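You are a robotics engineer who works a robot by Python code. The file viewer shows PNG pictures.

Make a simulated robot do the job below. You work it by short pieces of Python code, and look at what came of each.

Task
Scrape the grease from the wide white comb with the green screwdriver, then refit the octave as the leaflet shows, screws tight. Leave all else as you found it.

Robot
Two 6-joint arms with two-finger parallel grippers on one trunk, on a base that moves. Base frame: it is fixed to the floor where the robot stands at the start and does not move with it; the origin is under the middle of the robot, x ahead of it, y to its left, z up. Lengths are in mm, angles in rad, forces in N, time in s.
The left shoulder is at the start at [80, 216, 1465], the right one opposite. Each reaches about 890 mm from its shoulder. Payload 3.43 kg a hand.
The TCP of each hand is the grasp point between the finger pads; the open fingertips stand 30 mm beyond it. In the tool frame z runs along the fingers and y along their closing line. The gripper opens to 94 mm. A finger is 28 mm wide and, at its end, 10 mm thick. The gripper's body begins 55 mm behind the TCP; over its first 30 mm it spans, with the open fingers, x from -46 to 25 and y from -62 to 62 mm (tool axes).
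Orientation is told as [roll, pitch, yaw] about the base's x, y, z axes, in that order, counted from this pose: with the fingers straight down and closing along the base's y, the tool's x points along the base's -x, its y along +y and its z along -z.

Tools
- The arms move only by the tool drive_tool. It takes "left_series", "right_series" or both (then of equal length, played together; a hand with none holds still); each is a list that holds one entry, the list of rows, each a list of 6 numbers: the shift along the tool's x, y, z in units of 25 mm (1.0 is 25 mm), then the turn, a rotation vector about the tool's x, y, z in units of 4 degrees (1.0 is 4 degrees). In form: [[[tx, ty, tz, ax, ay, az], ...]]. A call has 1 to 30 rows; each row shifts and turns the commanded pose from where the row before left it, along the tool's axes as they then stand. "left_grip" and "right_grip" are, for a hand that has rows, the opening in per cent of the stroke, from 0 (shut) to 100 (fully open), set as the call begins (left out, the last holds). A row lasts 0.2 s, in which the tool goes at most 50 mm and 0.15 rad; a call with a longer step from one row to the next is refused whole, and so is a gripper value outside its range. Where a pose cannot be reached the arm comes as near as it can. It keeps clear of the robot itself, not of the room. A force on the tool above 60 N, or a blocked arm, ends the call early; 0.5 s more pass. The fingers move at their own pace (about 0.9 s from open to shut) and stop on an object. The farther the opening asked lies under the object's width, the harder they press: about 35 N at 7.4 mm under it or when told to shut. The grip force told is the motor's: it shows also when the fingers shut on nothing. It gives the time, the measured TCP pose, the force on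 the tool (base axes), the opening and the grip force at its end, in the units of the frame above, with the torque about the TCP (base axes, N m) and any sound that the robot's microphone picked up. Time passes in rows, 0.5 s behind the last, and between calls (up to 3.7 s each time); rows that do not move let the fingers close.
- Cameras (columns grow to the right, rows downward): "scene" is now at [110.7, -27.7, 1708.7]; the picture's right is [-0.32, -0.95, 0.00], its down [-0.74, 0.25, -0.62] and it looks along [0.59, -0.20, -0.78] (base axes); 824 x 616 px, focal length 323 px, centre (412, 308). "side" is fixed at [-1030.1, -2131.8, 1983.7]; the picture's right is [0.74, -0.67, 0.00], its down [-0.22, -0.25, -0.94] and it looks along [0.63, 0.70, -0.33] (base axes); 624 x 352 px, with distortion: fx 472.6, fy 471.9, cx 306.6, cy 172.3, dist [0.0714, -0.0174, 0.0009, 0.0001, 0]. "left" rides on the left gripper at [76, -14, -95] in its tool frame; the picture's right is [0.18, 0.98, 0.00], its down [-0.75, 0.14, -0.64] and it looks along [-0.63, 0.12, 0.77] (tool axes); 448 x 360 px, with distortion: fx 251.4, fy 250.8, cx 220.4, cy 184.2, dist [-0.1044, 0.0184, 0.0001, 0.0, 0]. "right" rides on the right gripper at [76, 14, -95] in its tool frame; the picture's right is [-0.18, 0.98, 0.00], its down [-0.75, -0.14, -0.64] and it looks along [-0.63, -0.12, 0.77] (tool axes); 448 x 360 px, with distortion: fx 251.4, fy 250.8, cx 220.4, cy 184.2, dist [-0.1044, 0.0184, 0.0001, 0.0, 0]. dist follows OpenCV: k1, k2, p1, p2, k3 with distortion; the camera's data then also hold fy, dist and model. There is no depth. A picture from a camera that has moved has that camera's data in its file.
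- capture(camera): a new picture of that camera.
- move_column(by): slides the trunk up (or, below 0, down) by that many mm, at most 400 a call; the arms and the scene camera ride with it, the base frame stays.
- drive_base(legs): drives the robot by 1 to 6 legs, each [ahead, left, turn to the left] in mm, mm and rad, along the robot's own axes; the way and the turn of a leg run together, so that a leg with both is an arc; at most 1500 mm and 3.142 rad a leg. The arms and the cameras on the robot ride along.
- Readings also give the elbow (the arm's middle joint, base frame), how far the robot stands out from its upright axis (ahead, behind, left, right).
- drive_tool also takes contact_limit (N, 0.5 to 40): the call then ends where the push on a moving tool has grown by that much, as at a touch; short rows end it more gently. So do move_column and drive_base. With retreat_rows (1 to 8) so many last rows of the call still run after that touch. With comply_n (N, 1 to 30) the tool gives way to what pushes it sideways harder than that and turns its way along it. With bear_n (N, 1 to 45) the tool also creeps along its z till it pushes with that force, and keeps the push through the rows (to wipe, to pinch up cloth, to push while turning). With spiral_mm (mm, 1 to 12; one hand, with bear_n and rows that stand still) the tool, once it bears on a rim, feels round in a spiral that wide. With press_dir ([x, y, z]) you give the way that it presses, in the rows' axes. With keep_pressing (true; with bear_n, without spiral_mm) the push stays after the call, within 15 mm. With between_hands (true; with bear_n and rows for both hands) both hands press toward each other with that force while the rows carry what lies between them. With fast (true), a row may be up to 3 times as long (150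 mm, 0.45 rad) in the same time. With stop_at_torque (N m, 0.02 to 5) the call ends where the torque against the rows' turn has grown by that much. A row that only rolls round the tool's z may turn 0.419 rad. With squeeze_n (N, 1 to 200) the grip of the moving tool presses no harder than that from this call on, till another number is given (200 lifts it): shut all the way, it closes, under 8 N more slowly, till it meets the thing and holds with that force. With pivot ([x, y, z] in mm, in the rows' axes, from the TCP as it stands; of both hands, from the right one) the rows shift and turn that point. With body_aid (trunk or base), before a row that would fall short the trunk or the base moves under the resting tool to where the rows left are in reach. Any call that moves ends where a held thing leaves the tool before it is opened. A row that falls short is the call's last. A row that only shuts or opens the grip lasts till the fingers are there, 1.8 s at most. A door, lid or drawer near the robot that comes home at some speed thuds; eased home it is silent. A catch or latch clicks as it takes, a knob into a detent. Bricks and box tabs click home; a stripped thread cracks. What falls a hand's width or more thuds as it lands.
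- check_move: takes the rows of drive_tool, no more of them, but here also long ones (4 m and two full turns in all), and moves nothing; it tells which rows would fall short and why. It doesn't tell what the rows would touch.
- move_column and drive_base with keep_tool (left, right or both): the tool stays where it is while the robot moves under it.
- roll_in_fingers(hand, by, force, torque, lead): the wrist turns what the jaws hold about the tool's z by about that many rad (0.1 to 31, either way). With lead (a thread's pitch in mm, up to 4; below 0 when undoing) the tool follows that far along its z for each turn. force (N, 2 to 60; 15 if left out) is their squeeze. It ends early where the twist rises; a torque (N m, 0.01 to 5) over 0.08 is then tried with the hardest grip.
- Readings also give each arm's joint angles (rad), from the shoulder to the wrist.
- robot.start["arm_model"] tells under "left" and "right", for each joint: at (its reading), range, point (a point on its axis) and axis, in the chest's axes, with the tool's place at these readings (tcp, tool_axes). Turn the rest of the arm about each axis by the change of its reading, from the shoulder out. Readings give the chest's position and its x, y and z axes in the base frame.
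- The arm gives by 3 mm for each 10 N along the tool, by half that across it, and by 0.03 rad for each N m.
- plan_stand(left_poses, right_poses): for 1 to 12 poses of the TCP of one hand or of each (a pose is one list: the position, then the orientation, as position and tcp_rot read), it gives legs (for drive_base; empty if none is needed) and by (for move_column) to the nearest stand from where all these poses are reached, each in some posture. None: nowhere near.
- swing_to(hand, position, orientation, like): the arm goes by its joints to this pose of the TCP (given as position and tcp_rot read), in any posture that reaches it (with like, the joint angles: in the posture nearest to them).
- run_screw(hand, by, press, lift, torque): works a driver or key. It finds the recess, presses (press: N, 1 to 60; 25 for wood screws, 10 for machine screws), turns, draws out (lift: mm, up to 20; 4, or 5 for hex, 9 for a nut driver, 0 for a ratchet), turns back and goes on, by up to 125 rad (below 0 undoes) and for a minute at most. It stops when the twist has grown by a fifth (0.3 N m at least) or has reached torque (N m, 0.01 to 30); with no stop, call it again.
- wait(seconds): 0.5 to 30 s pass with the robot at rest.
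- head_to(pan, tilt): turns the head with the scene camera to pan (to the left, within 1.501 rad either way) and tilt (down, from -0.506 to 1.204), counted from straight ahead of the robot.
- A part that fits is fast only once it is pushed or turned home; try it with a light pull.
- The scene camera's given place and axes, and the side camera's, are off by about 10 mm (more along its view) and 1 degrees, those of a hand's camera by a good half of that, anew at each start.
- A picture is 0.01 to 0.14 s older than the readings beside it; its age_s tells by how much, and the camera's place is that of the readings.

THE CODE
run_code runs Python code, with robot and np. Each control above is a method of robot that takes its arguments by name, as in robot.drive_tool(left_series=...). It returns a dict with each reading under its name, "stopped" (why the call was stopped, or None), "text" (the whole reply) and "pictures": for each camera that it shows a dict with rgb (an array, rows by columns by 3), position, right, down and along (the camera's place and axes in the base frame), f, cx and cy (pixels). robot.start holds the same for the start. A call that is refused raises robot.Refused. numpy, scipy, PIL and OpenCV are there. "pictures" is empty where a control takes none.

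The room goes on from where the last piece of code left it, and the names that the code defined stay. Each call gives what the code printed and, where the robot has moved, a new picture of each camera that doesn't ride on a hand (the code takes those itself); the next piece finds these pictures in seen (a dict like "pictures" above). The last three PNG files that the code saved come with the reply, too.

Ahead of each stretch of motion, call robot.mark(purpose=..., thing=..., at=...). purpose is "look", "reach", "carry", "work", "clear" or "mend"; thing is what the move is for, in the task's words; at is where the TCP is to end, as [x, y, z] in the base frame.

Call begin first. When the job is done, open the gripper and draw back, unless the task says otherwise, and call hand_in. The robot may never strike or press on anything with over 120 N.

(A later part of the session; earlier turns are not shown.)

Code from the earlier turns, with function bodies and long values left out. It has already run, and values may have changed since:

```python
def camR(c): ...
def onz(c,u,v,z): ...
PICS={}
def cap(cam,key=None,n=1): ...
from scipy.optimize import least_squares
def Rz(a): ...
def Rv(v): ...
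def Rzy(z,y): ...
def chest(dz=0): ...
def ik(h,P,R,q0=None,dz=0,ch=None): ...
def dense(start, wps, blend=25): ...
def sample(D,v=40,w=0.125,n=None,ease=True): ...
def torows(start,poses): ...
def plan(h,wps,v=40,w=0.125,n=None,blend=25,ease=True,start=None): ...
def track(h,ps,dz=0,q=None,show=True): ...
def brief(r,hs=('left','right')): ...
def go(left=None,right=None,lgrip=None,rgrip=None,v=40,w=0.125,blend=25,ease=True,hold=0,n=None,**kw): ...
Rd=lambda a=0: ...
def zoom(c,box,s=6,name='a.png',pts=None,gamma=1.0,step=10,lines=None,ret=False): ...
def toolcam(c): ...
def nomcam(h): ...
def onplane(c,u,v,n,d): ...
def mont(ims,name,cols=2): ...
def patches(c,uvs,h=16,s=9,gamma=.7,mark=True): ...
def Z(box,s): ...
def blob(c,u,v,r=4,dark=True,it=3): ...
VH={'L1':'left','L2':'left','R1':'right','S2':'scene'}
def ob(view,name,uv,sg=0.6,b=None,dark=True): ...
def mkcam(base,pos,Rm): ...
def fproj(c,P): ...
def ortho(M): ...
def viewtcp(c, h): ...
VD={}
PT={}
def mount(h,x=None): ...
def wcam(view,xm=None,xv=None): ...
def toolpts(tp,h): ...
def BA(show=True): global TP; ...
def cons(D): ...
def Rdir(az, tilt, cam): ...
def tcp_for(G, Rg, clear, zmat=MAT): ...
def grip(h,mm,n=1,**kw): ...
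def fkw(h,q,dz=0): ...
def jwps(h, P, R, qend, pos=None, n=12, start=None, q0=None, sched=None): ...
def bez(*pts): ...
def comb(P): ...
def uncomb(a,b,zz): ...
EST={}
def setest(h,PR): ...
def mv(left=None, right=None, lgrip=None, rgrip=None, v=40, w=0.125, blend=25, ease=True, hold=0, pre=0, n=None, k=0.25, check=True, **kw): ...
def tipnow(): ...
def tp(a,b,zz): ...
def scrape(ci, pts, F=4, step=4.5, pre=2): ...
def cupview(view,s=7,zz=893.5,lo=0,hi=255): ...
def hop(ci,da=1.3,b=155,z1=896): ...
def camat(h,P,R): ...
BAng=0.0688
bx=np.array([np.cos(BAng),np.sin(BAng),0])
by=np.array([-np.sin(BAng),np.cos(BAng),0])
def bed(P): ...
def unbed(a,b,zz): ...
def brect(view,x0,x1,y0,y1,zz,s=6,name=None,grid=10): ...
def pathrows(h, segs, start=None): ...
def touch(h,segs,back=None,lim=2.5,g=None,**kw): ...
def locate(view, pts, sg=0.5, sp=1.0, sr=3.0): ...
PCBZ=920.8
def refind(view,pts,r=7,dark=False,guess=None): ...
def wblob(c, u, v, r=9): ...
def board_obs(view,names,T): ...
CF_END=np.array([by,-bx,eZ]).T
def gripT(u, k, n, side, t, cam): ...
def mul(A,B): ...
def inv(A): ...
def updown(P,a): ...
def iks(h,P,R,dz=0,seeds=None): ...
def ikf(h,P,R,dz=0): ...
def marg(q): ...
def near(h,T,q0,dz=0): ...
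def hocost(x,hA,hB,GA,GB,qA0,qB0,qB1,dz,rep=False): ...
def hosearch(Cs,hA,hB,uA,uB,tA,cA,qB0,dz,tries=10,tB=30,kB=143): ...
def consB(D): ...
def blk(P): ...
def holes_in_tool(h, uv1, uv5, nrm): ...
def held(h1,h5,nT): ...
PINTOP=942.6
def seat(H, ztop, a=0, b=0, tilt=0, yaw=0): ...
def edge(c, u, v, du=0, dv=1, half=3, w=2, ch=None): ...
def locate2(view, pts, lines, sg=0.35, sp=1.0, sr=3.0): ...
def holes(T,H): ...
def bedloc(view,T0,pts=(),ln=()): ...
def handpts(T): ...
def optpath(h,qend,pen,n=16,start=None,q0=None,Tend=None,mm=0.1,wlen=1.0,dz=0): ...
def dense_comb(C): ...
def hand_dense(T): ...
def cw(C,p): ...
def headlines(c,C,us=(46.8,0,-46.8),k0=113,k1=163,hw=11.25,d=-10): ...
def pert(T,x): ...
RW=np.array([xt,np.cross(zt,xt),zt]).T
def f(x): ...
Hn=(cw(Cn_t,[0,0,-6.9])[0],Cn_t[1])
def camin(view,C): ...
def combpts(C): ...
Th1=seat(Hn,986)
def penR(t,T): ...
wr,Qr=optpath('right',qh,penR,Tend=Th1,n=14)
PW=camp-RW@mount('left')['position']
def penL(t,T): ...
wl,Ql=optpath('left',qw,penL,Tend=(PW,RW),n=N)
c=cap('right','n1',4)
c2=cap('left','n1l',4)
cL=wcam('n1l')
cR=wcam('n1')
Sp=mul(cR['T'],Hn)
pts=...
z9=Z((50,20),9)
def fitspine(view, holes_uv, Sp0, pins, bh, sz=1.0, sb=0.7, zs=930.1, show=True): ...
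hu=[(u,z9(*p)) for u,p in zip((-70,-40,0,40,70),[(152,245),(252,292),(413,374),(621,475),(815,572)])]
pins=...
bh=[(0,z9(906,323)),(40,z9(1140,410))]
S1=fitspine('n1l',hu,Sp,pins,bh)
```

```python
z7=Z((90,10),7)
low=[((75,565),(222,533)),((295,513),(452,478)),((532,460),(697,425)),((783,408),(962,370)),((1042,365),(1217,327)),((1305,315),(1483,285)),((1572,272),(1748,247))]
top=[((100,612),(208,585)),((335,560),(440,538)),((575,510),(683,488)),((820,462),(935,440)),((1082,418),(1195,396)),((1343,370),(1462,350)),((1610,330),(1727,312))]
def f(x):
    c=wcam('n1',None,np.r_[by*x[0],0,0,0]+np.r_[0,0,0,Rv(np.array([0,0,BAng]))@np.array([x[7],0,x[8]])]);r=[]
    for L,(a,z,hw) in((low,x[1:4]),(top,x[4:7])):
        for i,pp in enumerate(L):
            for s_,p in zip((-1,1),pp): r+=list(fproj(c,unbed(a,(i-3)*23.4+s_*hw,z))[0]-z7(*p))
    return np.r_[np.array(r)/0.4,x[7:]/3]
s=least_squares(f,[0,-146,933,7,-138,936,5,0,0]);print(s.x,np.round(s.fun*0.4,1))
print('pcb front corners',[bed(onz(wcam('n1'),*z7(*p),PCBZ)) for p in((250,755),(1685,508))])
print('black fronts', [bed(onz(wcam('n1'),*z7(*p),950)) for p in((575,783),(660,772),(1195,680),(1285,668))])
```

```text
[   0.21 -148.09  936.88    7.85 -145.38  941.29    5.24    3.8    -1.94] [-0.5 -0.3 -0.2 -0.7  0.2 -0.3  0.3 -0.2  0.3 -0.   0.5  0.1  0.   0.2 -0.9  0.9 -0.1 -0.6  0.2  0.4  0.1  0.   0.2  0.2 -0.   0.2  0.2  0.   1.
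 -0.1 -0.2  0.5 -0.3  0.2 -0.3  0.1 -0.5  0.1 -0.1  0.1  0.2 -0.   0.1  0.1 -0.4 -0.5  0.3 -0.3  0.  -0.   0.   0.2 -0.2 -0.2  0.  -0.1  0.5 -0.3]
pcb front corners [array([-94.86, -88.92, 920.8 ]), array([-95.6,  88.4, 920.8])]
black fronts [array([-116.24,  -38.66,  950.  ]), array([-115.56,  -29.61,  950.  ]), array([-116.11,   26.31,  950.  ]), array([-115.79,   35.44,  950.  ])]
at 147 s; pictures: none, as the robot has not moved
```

```python
print({k:np.round(bed(v),1).tolist() for k,v in PT.items() if k[0] in 'pbH'})
good=[]
for k in PICS:
    if VH[k]=='scene': continue
    try: c=wcam(k)
    except Exception as e: continue
    W=np.array([unbed(-142,b,940) for b in(-70,0,70)]);q=(W-c['position'])@camR(c);uv=fproj(c,W)
    ok=(q[:,2]>0)&(np.abs(q[:,0]/q[:,2])<1)&(uv[:,0]>0)&(uv[:,0]<448)&(uv[:,1]>0)&(uv[:,1]<215)
    if ok.any(): good.append(k);print(k,np.round(bed(c['position'])),np.round(uv).tolist())
```

```text
{'H3': [0.1, -40.2, 927.3], 'H2': [0.0, 0.0, 927.2], 'H1': [-0.2, 39.8, 927.3], 'pFR': [-93.8, -90.2, 920.8], 'pBR': [-47.5, -90.1, 920.9], 'pFL': [-94.2, 89.6, 920.9], 'pBL': [-47.7, 89.6, 920.8], 'bk1': [143.3, 157.9, 903.4], 'bk2': [121.9, 157.6, 904.3]}
R6 [ -53. -327. 1191.] [[72.0, 119.0], [53.0, 85.0], [37.0, 57.0]]
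L4 [-111.  -12. 1020.] [[116.0, 4.0], [-19157.0, -72238.0], [261.0, 624.0]]
R7 [ -53. -327. 1191.] [[72.0, 118.0], [52.0, 85.0], [36.0, 56.0]]
R8 [ -52. -333. 1154.] [[50.0, 100.0], [31.0, 66.0], [16.0, 37.0]]
R9 [ -58. -319. 1152.] [[55.0, 103.0], [35.0, 67.0], [19.0, 37.0]]
R10 [ -99. -332. 1152.] [[80.0, 77.0], [59.0, 44.0], [41.0, 17.0]]
R11 [-148. -334. 1153.] [[113.0, 50.0], [88.0, 20.0], [68.0, -5.0]]
R12 [-195. -335. 1153.] [[145.0, 26.0], [118.0, -2.0], [96.0, -25.0]]
R13 [-102. -336. 1153.] [[81.0, 73.0], [59.0, 41.0], [42.0, 15.0]]
R14 [ -65. -314. 1202.] [[87.0, 124.0], [67.0, 91.0], [49.0, 63.0]]
R15 [ -92. -288. 1206.] [[69.0, 30.0], [65.0, -21.0], [62.0, -68.0]]
L11 [  28.  120. 1126.] [[42.0, 190.0], [17.0, 132.0], [-14.0, 48.0]]
L12 [ -96.   48. 1057.] [[117.0, 195.0], [108.0, 88.0], [97.0, -117.0]]
L13 [ -98.   48. 1054.] [[118.0, 197.0], [109.0, 89.0], [98.0, -121.0]]
L14 [ -97.   48. 1052.] [[117.0, 200.0], [106.0, 91.0], [94.0, -123.0]]
L15 [ -97.   48. 1052.] [[116.0, 200.0], [106.0, 91.0], [94.0, -124.0]]
R22 [ -95.  -23. 1052.] [[406.0, -367.0], [348.0, 34.0], [335.0, 171.0]]
R23 [ -92.  -24. 1047.] [[443.0, -413.0], [355.0, 40.0], [337.0, 177.0]]
n1 [-265.   11. 1060.] [[116.0, 96.0], [217.0, 76.0], [327.0, 58.0]]
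at 147 s; pictures: none, as the robot has not moved
```

```python
def postlines(c,dz=0):
    L=[]
    for i in range(-3,4):
        b=i*23.4
        L.append(fproj(c,[unbed(-145.4,b-5.2,941.3+dz),unbed(-145.4,b+5.2,941.3+dz),unbed(-138.5,b+5.2,941.3+dz),unbed(-138.5,b-5.2,941.3+dz),unbed(-145.4,b-5.2,941.3+dz)]))
    return L
mont([zoom(PICS[k],bx_,4,ret=True,gamma=0.55,lines=postlines(wcam(k)),step=20) for k,bx_ in(('L12',(40,10,240,220)),('R23',(248,0,448,210)),('L4',(60,0,260,210)),('R6',(0,0,200,210)))],'a.png')
print(s.x)
```

```text
[   0.21 -148.09  936.88    7.85 -145.38  941.29    5.24    3.8    -1.94]
at 147 s; pictures: a.png
```

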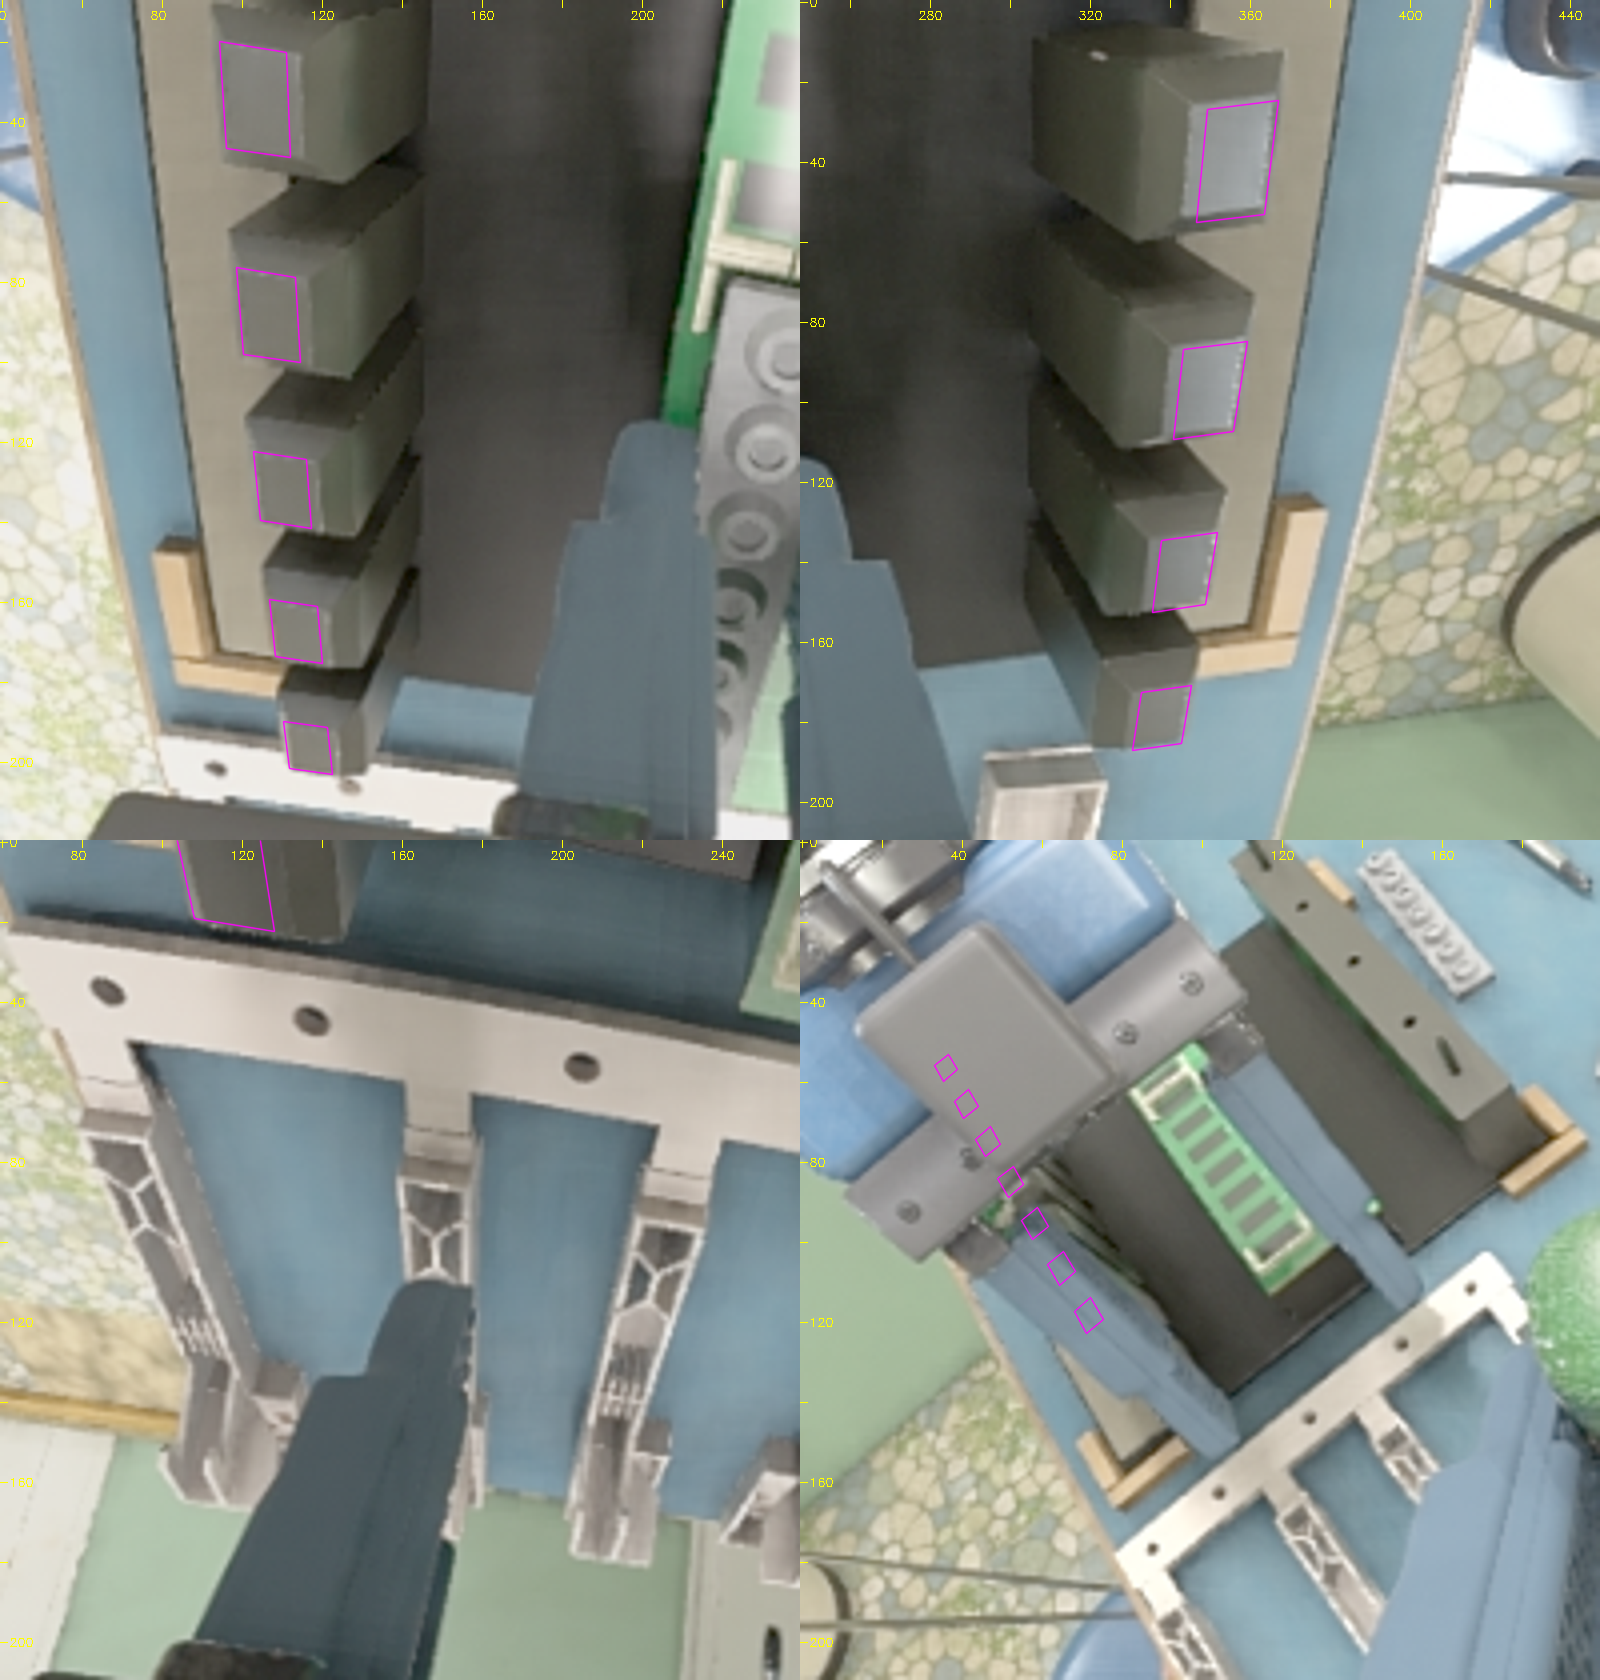

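```python
cL=wcam('n1l');C_=(cw(S1,[0,0,6.9])[0],S1[1])
L=[fproj(cL,cw(C_,[[82,-8,-6.9],[82,8,-6.9],[82,8,-9.9],[82,-8,-9.9],[82,-8,-6.9]])),fproj(cL,cw(C_,[[82,-8,-6.9],[-82,-8,-6.9],[-82,8,-6.9],[82,8,-6.9]]))]
for u in(53,40.5,1.5,-11): L.append(fproj(cL,cw(C_,[[u,25,0],[u,60,0]])))
zoom(PICS['n1l'],(50,0,220,110),10,'a.png',lines=L,gamma=1.3)
c=cap('scene','S14',3);VH['S14']='scene'
zoom(c,(0,255,200,410),8,'b.png')
```

```text
at 147 s; pictures: a.png, b.png
```

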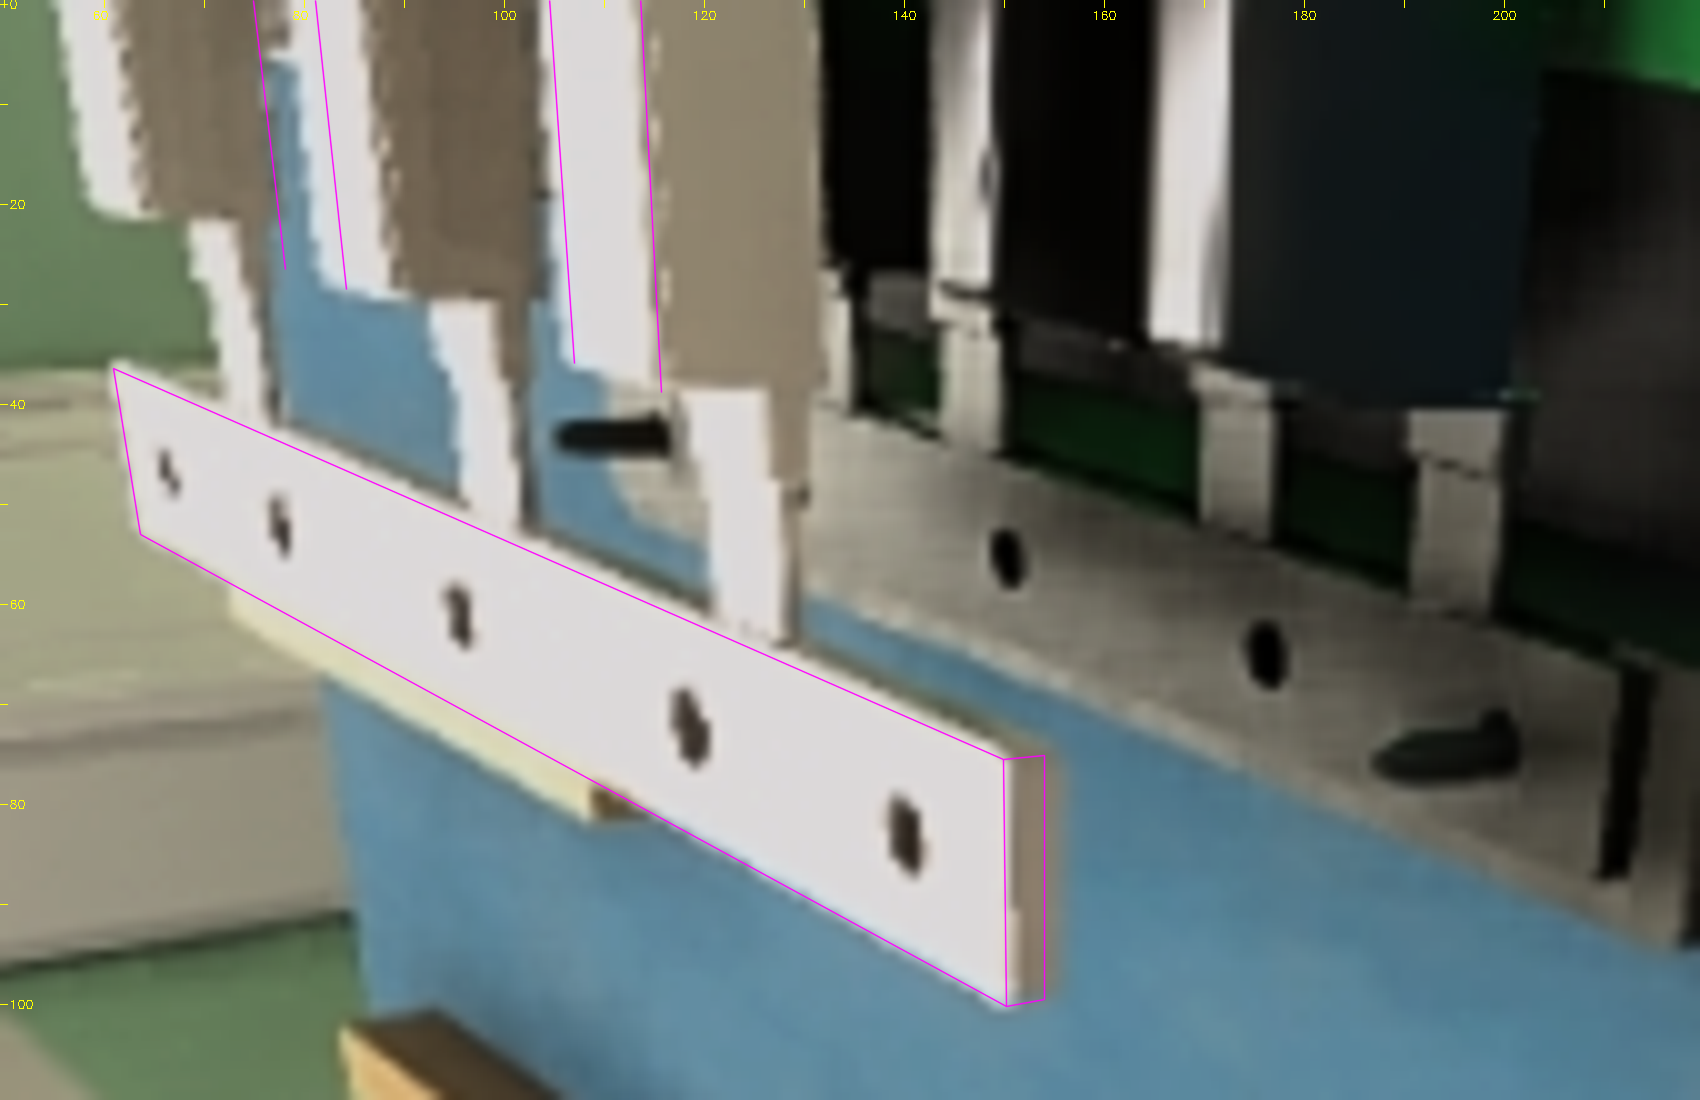

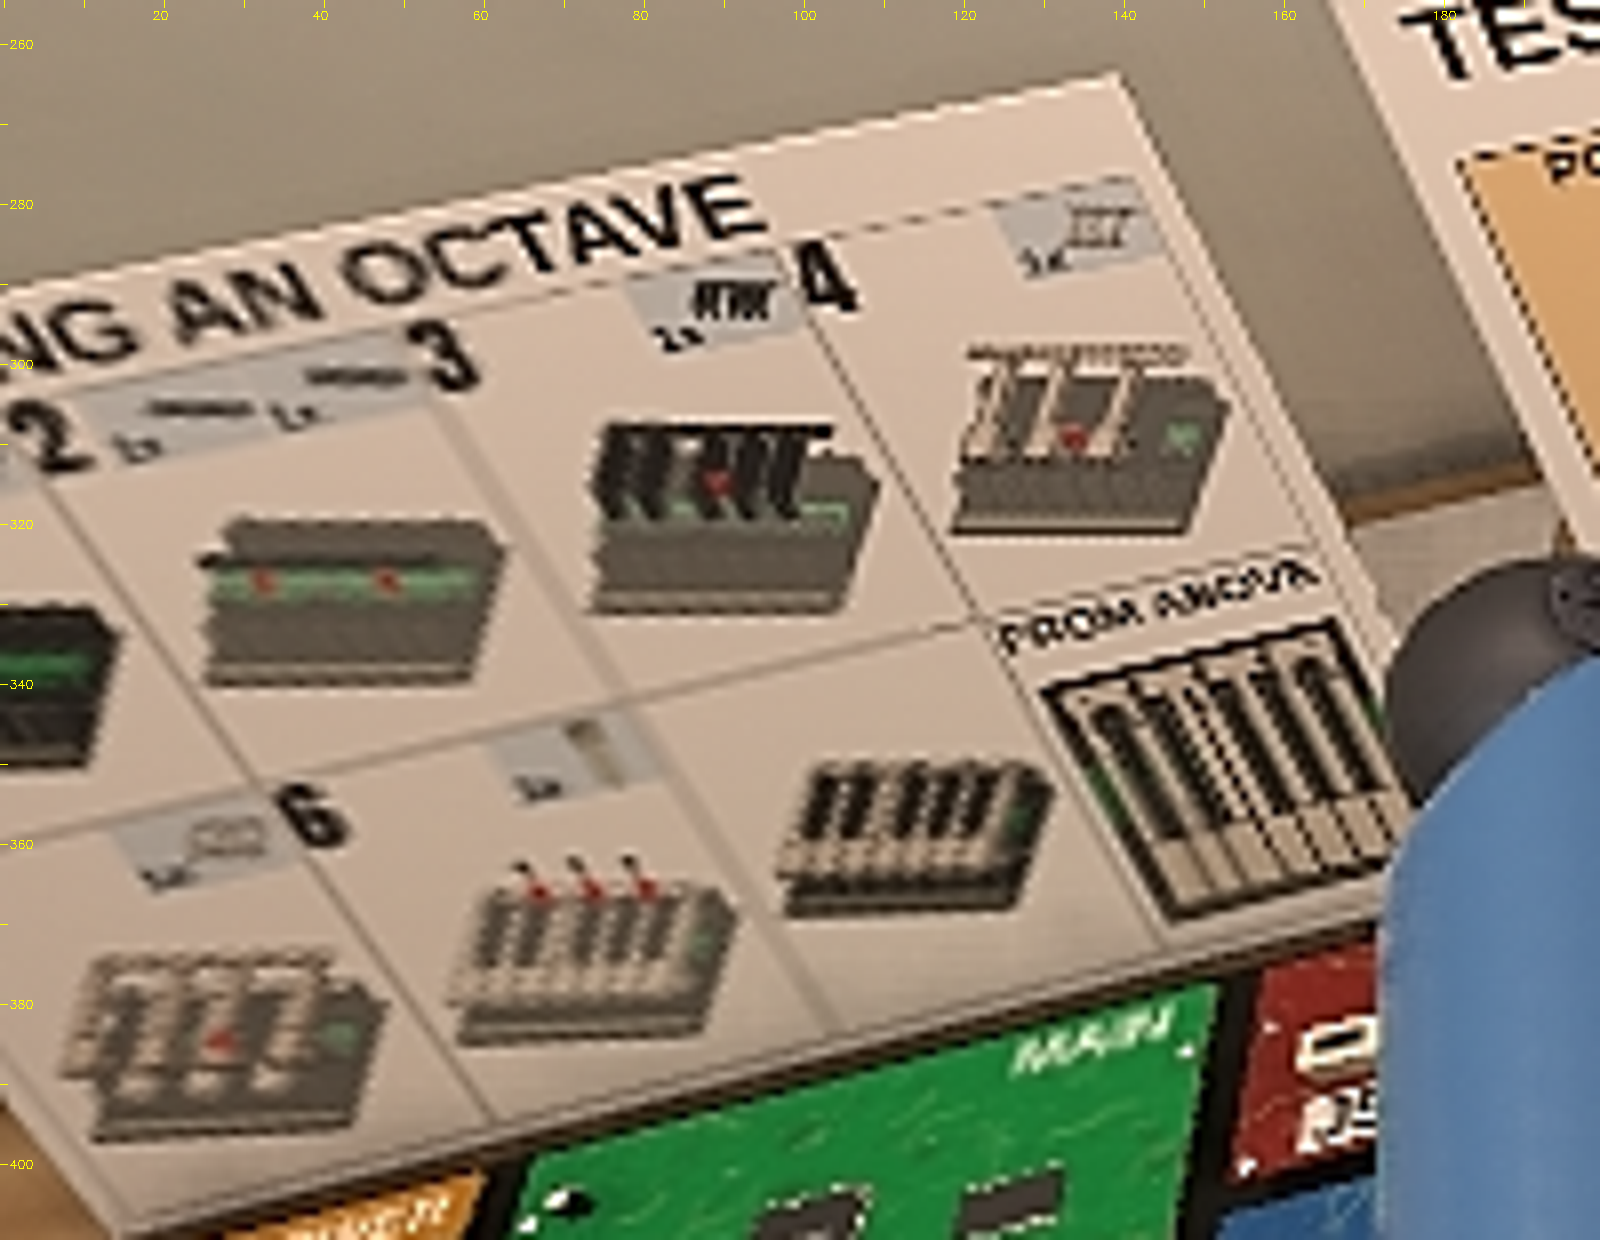

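```python
xv=np.r_[by*s.x[0],Rv(np.array([0,0,BAng]))@np.array([s.x[7],0,s.x[8]])]
Tc=wcam('n1',None,xv)['T'];Sc=mul(Tc,Hn);print('by right cam',[bed(p) for p in cw(Sc,[[70,0,0],[-70,0,0],[0,140,6.9]])]);print('by left',[bed(p) for p in cw(S1,[[70,0,0],[-70,0,0],[0,140,6.9]])])
def spine_target(z,a=0,b=0,tilt=0,yaw=0): return (unbed(a,b,z),Rz(yaw)@Rv(by*tilt)@CF_END)
def corrected(h,Sact,Stgt):
    # commanded pose that takes the carried frame from Sact to Stgt
    return mul(mul(Stgt,inv(Sact)),EST[h])
Sact=(S1[0]+by*(0.5*(bed(Sc[0])[1]-bed(S1[0])[1])),S1[1])
TILT=np.radians(3.0)
Ta=corrected('right',Sact,spine_target(980,tilt=TILT*0.2));Tb=corrected('right',Sact,spine_target(PINTOP+3+2.8,tilt=TILT))
print(bed(EST['right'][0]),bed(Ta[0]),bed(Tb[0]),Rv(by*TILT)@CF_END[:,1])
robot.mark(purpose='carry',thing='narrow white comb onto the pins',at=[float(x) for x in Tb[0]])
r=touch('right',[(Ta[0],Ta[1],3),(Tb[0],Tb[1],4.5)],lim=3.0)
c=cap('right','n2',4);VH['n2']='right';c2=cap('left','n2l',4);VH['n2l']='left'
cR=wcam('n2');Sp=mul(cR['T'],Hn);print('spine by reading',[bed(p) for p in cw(Sp,[[70,0,0],[0,0,0],[-70,0,0]])])
zoom(c2,(70,20,230,110),10,'a.png',gamma=1.3)
zoom(c,(80,60,360,220),6,'b.png',gamma=0.8)
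```

```text
by right cam [array([ -0.47,  70.08, 985.13]), array([  0.06, -69.91, 984.34]), array([-140.2 ,   -0.48,  991.62])]
by left [array([  1.02,  70.26, 984.34]), array([  1.53, -69.74, 983.98]), array([-138.72,   -0.27,  991.06])]
[-156.74   -0.28 1015.1 ] [-157.68    0.2  1012.6 ] [-156.18    0.2   987.57] [-1.   -0.07  0.05]
right P [685.9, -214.9, 987.4] rot [-0.003, -0.475, 0.066] F [0.0, -0.3, 0.4] M [-0.03, 0.06, 0.02] gap 21.6 grip 35.0 q [-0.651, -0.127, 0.0, 1.977, -0.284, -1.47, 0.625]
t 148.4 chest [269.9, -211.6, 1482.0] stopped None ["right joints allow a turn about the tool's z of: [2.269, -3.491]"]
 miss [-0.32  0.5  -0.17] [ 0.1  -0.18  0.01]
spine by reading [array([ -1.94,  69.69, 949.9 ]), array([ -2.12,  -0.31, 949.99]), array([ -2.31, -70.31, 950.08])]
at 148 s; pictures: scene, side, a.png, b.png
```

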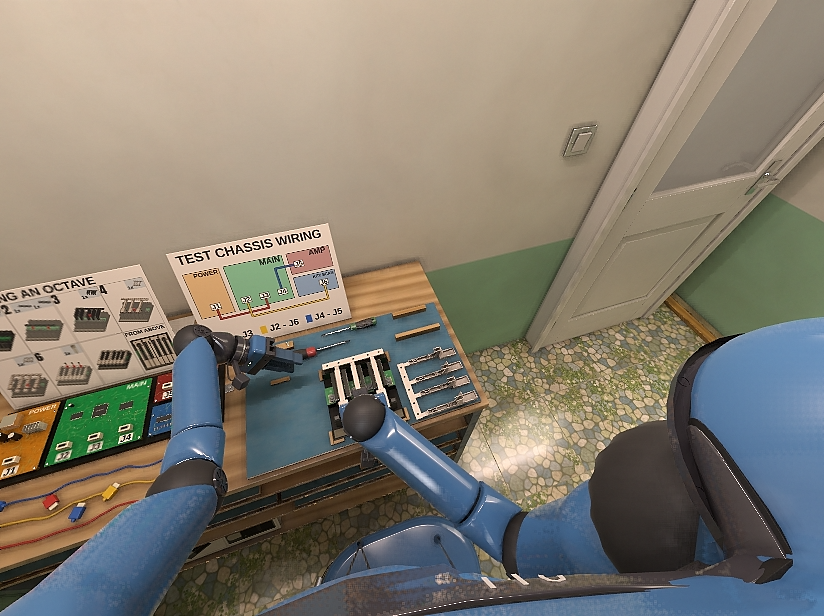

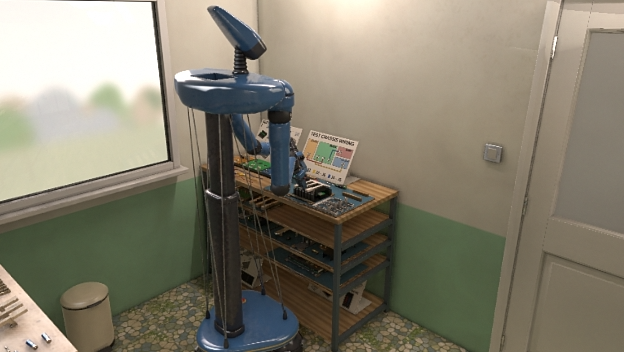

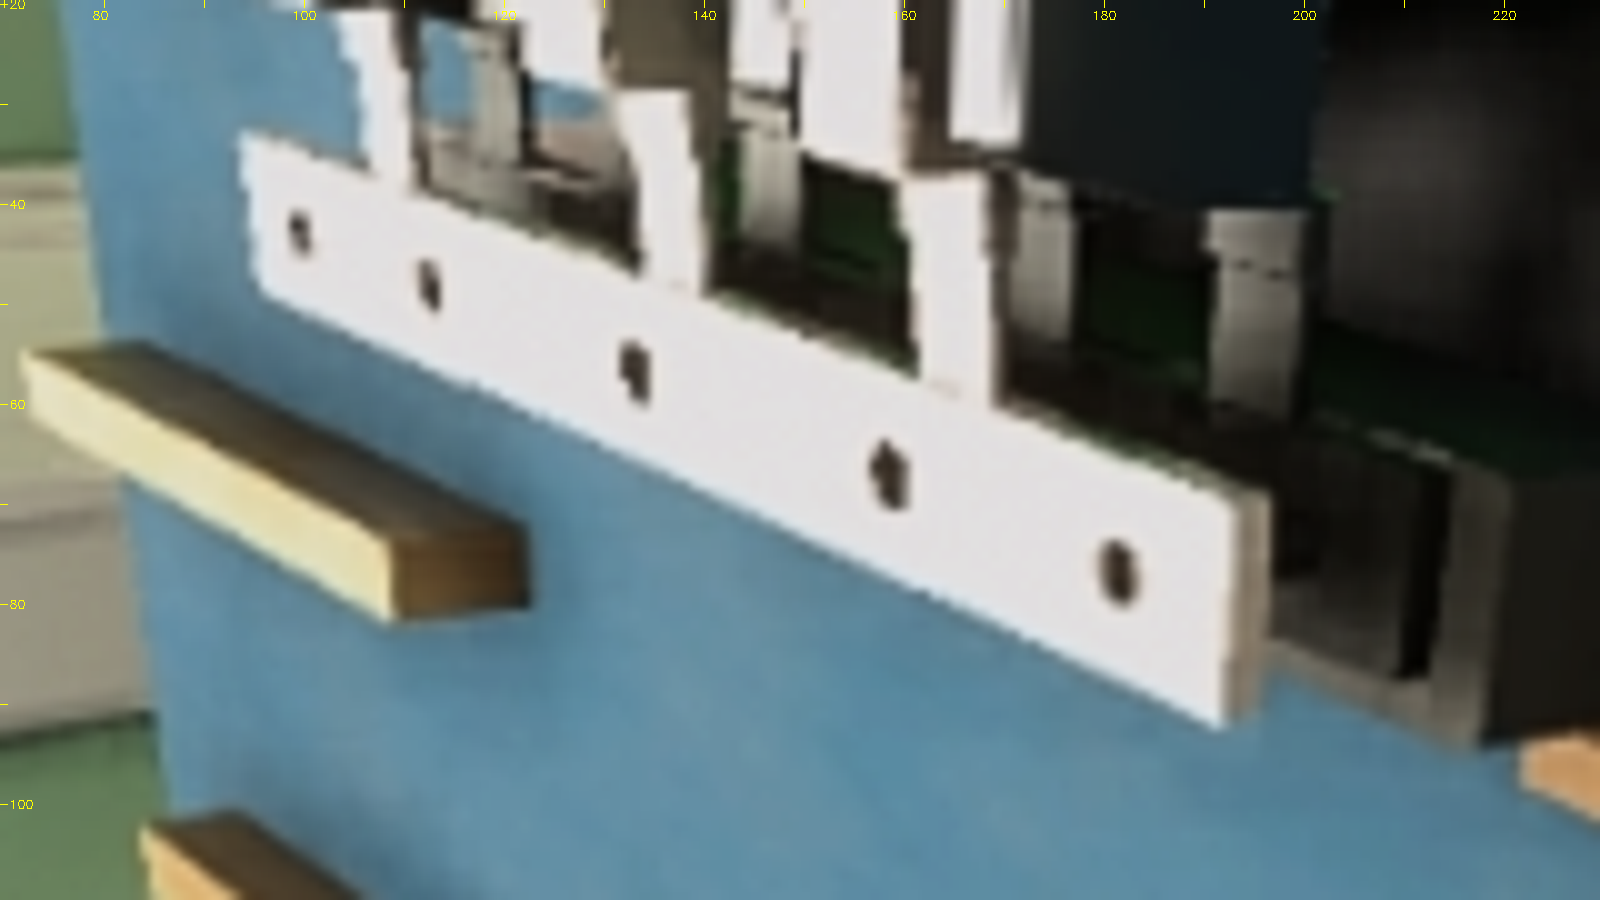

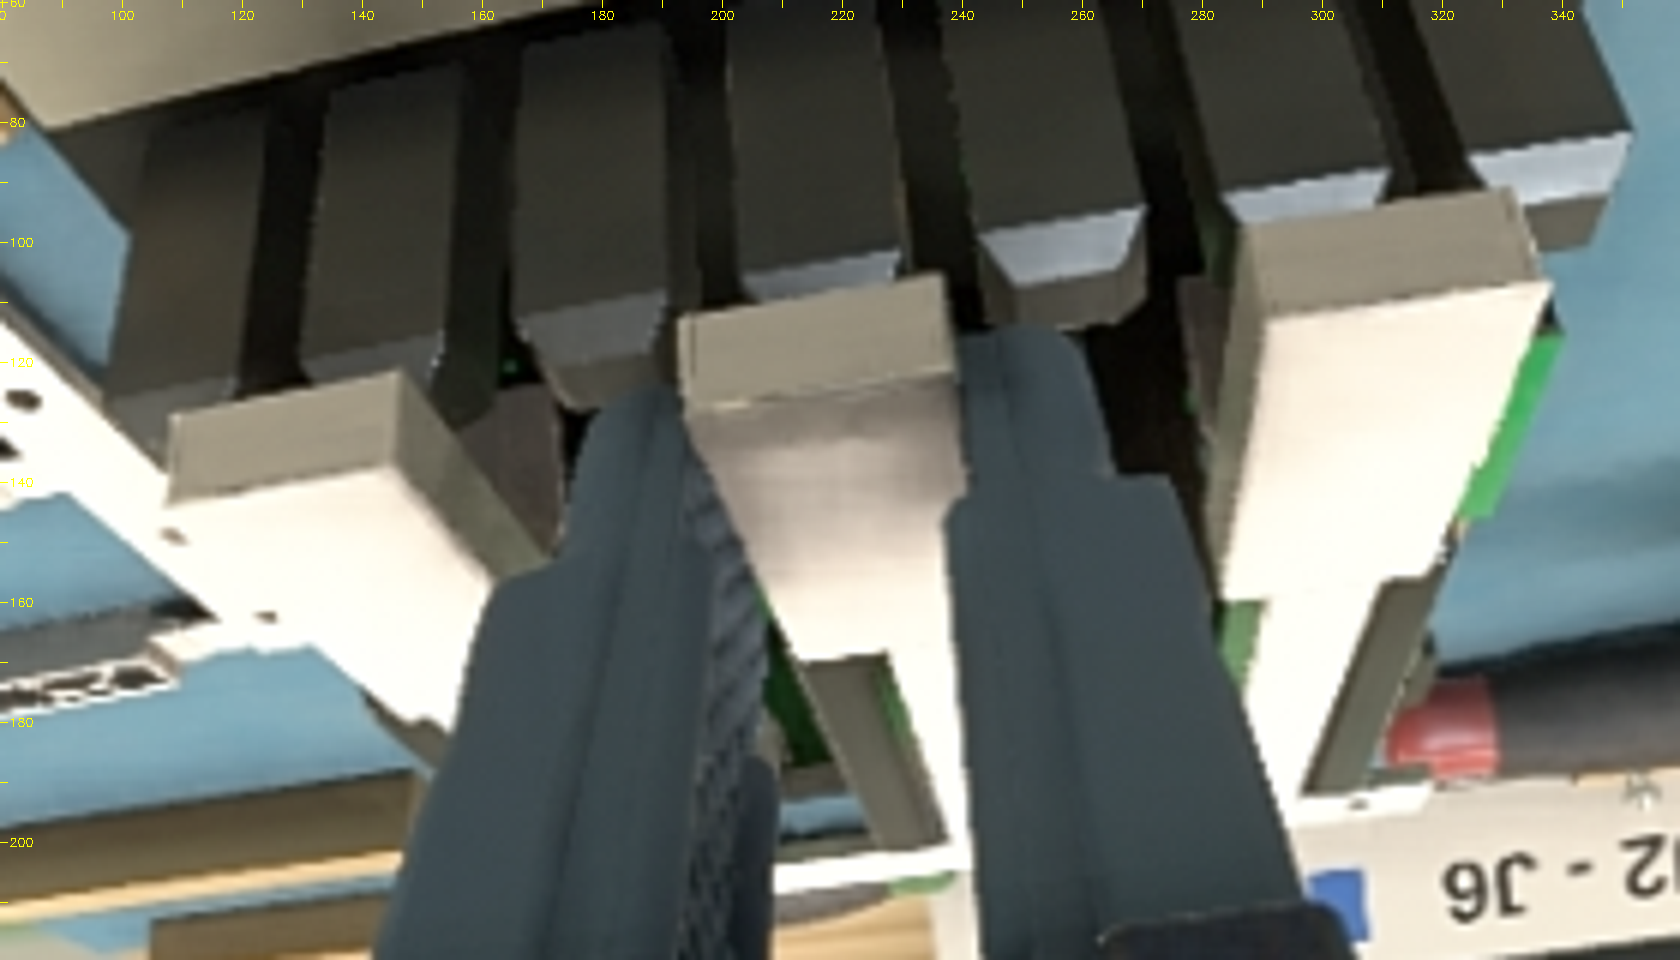

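```python
cLfix=wcam('n1l')
def spine_fixed(c,hu,Sp0,sb=0.6,sz=0.8):
    def S_(x): return (Sp0[0]+x[0]*bx+x[1]*by+[0,0,x[2]],Rv(np.array([0,0,x[3]/1000]))@Rv(bx*x[4]/1000)@Sp0[1])
    f=lambda x:np.r_[x/[3,sb,sz,8,4],np.concatenate([(fproj(c,cw(S_(x),[u,0,0]))[0]-uv)/0.25 for u,uv in hu])]
    s=least_squares(f,np.zeros(5));S=S_(s.x);print('x',s.x,'res',np.round(s.fun[5:]*.25,2));print([bed(p) for p in cw(S,[[70,0,0],[-70,0,0],[0,140,6.9]])]);return S
z10=Z((70,20),10)
hu=[(u,blob(PICS['n2l'],*z10(*p),4)) for u,p in zip((-70,-40,0,40,70),[(299,233),(429,286),(634,373),(888,475),(1119,573)])]
S2=spine_fixed(cLfix,hu,(Sp[0]+[0,0,-0.8],Sp[1]))
z6=Z((80,60),6)
low2={0:((107,412),(238,378)),1:((303,364),(443,330)),2:((517,322),(668,290)),3:((745,280),(901,248)),4:((978,236),(1145,205)),5:((1222,200),(1386,168)),6:((1470,160),(1632,131))}
def f(x):
    c=wcam('n2',None,np.r_[by*x[0]+bx*x[1]+[0,0,x[2]],Rv(np.array([0,0,BAng]))@np.array([x[3],0,x[4]])]);r=[]
    for i,pp in low2.items():
        for s_,p in zip((-1,1),pp): r+=list(fproj(c,unbed(-148.1,(i-3)*23.4+s_*7.85,936.9))[0]-z6(*p))
    return np.r_[np.array(r)/0.4,x[3:]/4]
s=least_squares(f,np.zeros(5));print(s.x,np.round(s.fun*0.4,1))
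x=s.x;Sc=mul(wcam('n2',None,np.r_[by*x[0]+bx*x[1]+[0,0,x[2]],Rv(np.array([0,0,BAng]))@np.array([x[3],0,x[4]])])['T'],Hn);print([bed(p) for p in cw(Sc,[[70,0,0],[-70,0,0],[0,140,6.9]])])
```

```text
x [ 1.95  0.22 -0.37 -4.69 -0.99] res [-0.03  0.1   0.06 -0.    0.03 -0.1  -0.09 -0.05  0.    0.05]
[array([  0.34,  69.91, 948.66]), array([ -0.69, -70.09, 948.98]), array([-139.66,    0.96,  962.68])]
[ 0.43  0.52 -0.45  3.11 -5.81] [-0.5 -1.  -0.3 -0.   0.2 -0.   0.5  0.9  0.1 -0.1  0.1  0.4 -0.2 -0.3  0.1  0.3  0.4  0.  -0.4  0.6  0.1 -0.8  0.2  0.2 -0.3 -0.5  0.   0.3  0.3
 -0.6]
[array([ -1.02,  69.33, 949.66]), array([ -2.2 , -70.66, 949.41]), array([-141.09,    0.49,  963.41])]
at 148 s; pictures: none, as the robot has not moved
```

```python
Sact=(S2[0]+by*(-0.3),S2[1])
Ta=corrected('right',Sact,spine_target(947.2,tilt=TILT));Tb=corrected('right',Sact,spine_target(933.4,tilt=TILT))
robot.mark(purpose='carry',thing='narrow white comb onto the pins',at=[float(x) for x in Tb[0]])
r=touch('right',[(Ta[0],Ta[1],0.8),(Tb[0],Tb[1],1.6)],lim=2.5)
c=cap('right','n3',4);VH['n3']='right';c2=cap('left','n3l',4);VH['n3l']='left'
cR=wcam('n3');Sp=mul(cR['T'],Hn);print('spine by reading',[bed(p) for p in cw(Sp,[[70,0,0],[0,0,0],[-70,0,0]])])
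zoom(c2,(80,20,240,110),10,'a.png',gamma=1.3)
zoom(c,(80,60,360,220),6,'b.png',gamma=0.8)
```

```text
right P [687.1, -215.8, 974.0] rot [-0.002, -0.476, 0.073] F [0.2, 0.2, -0.1] M [0.0, -0.11, -0.01] gap 21.6 grip 34.8 q [-0.646, -0.136, 0.0, 1.939, -0.283, -1.417, 0.625]
t 151.0 chest [269.9, -211.5, 1482.0] stopped None ["right joints allow a turn about the tool's z of: [2.269, -3.491]"]
 miss [0.63 0.29 1.5 ] [ 0.04 -0.39  0.02]
spine by reading [array([ -0.82,  69.89, 936.96]), array([ -0.37,  -0.11, 937.07]), array([  0.08, -70.11, 937.18])]
at 151 s; pictures: scene, side, a.png, b.png
```

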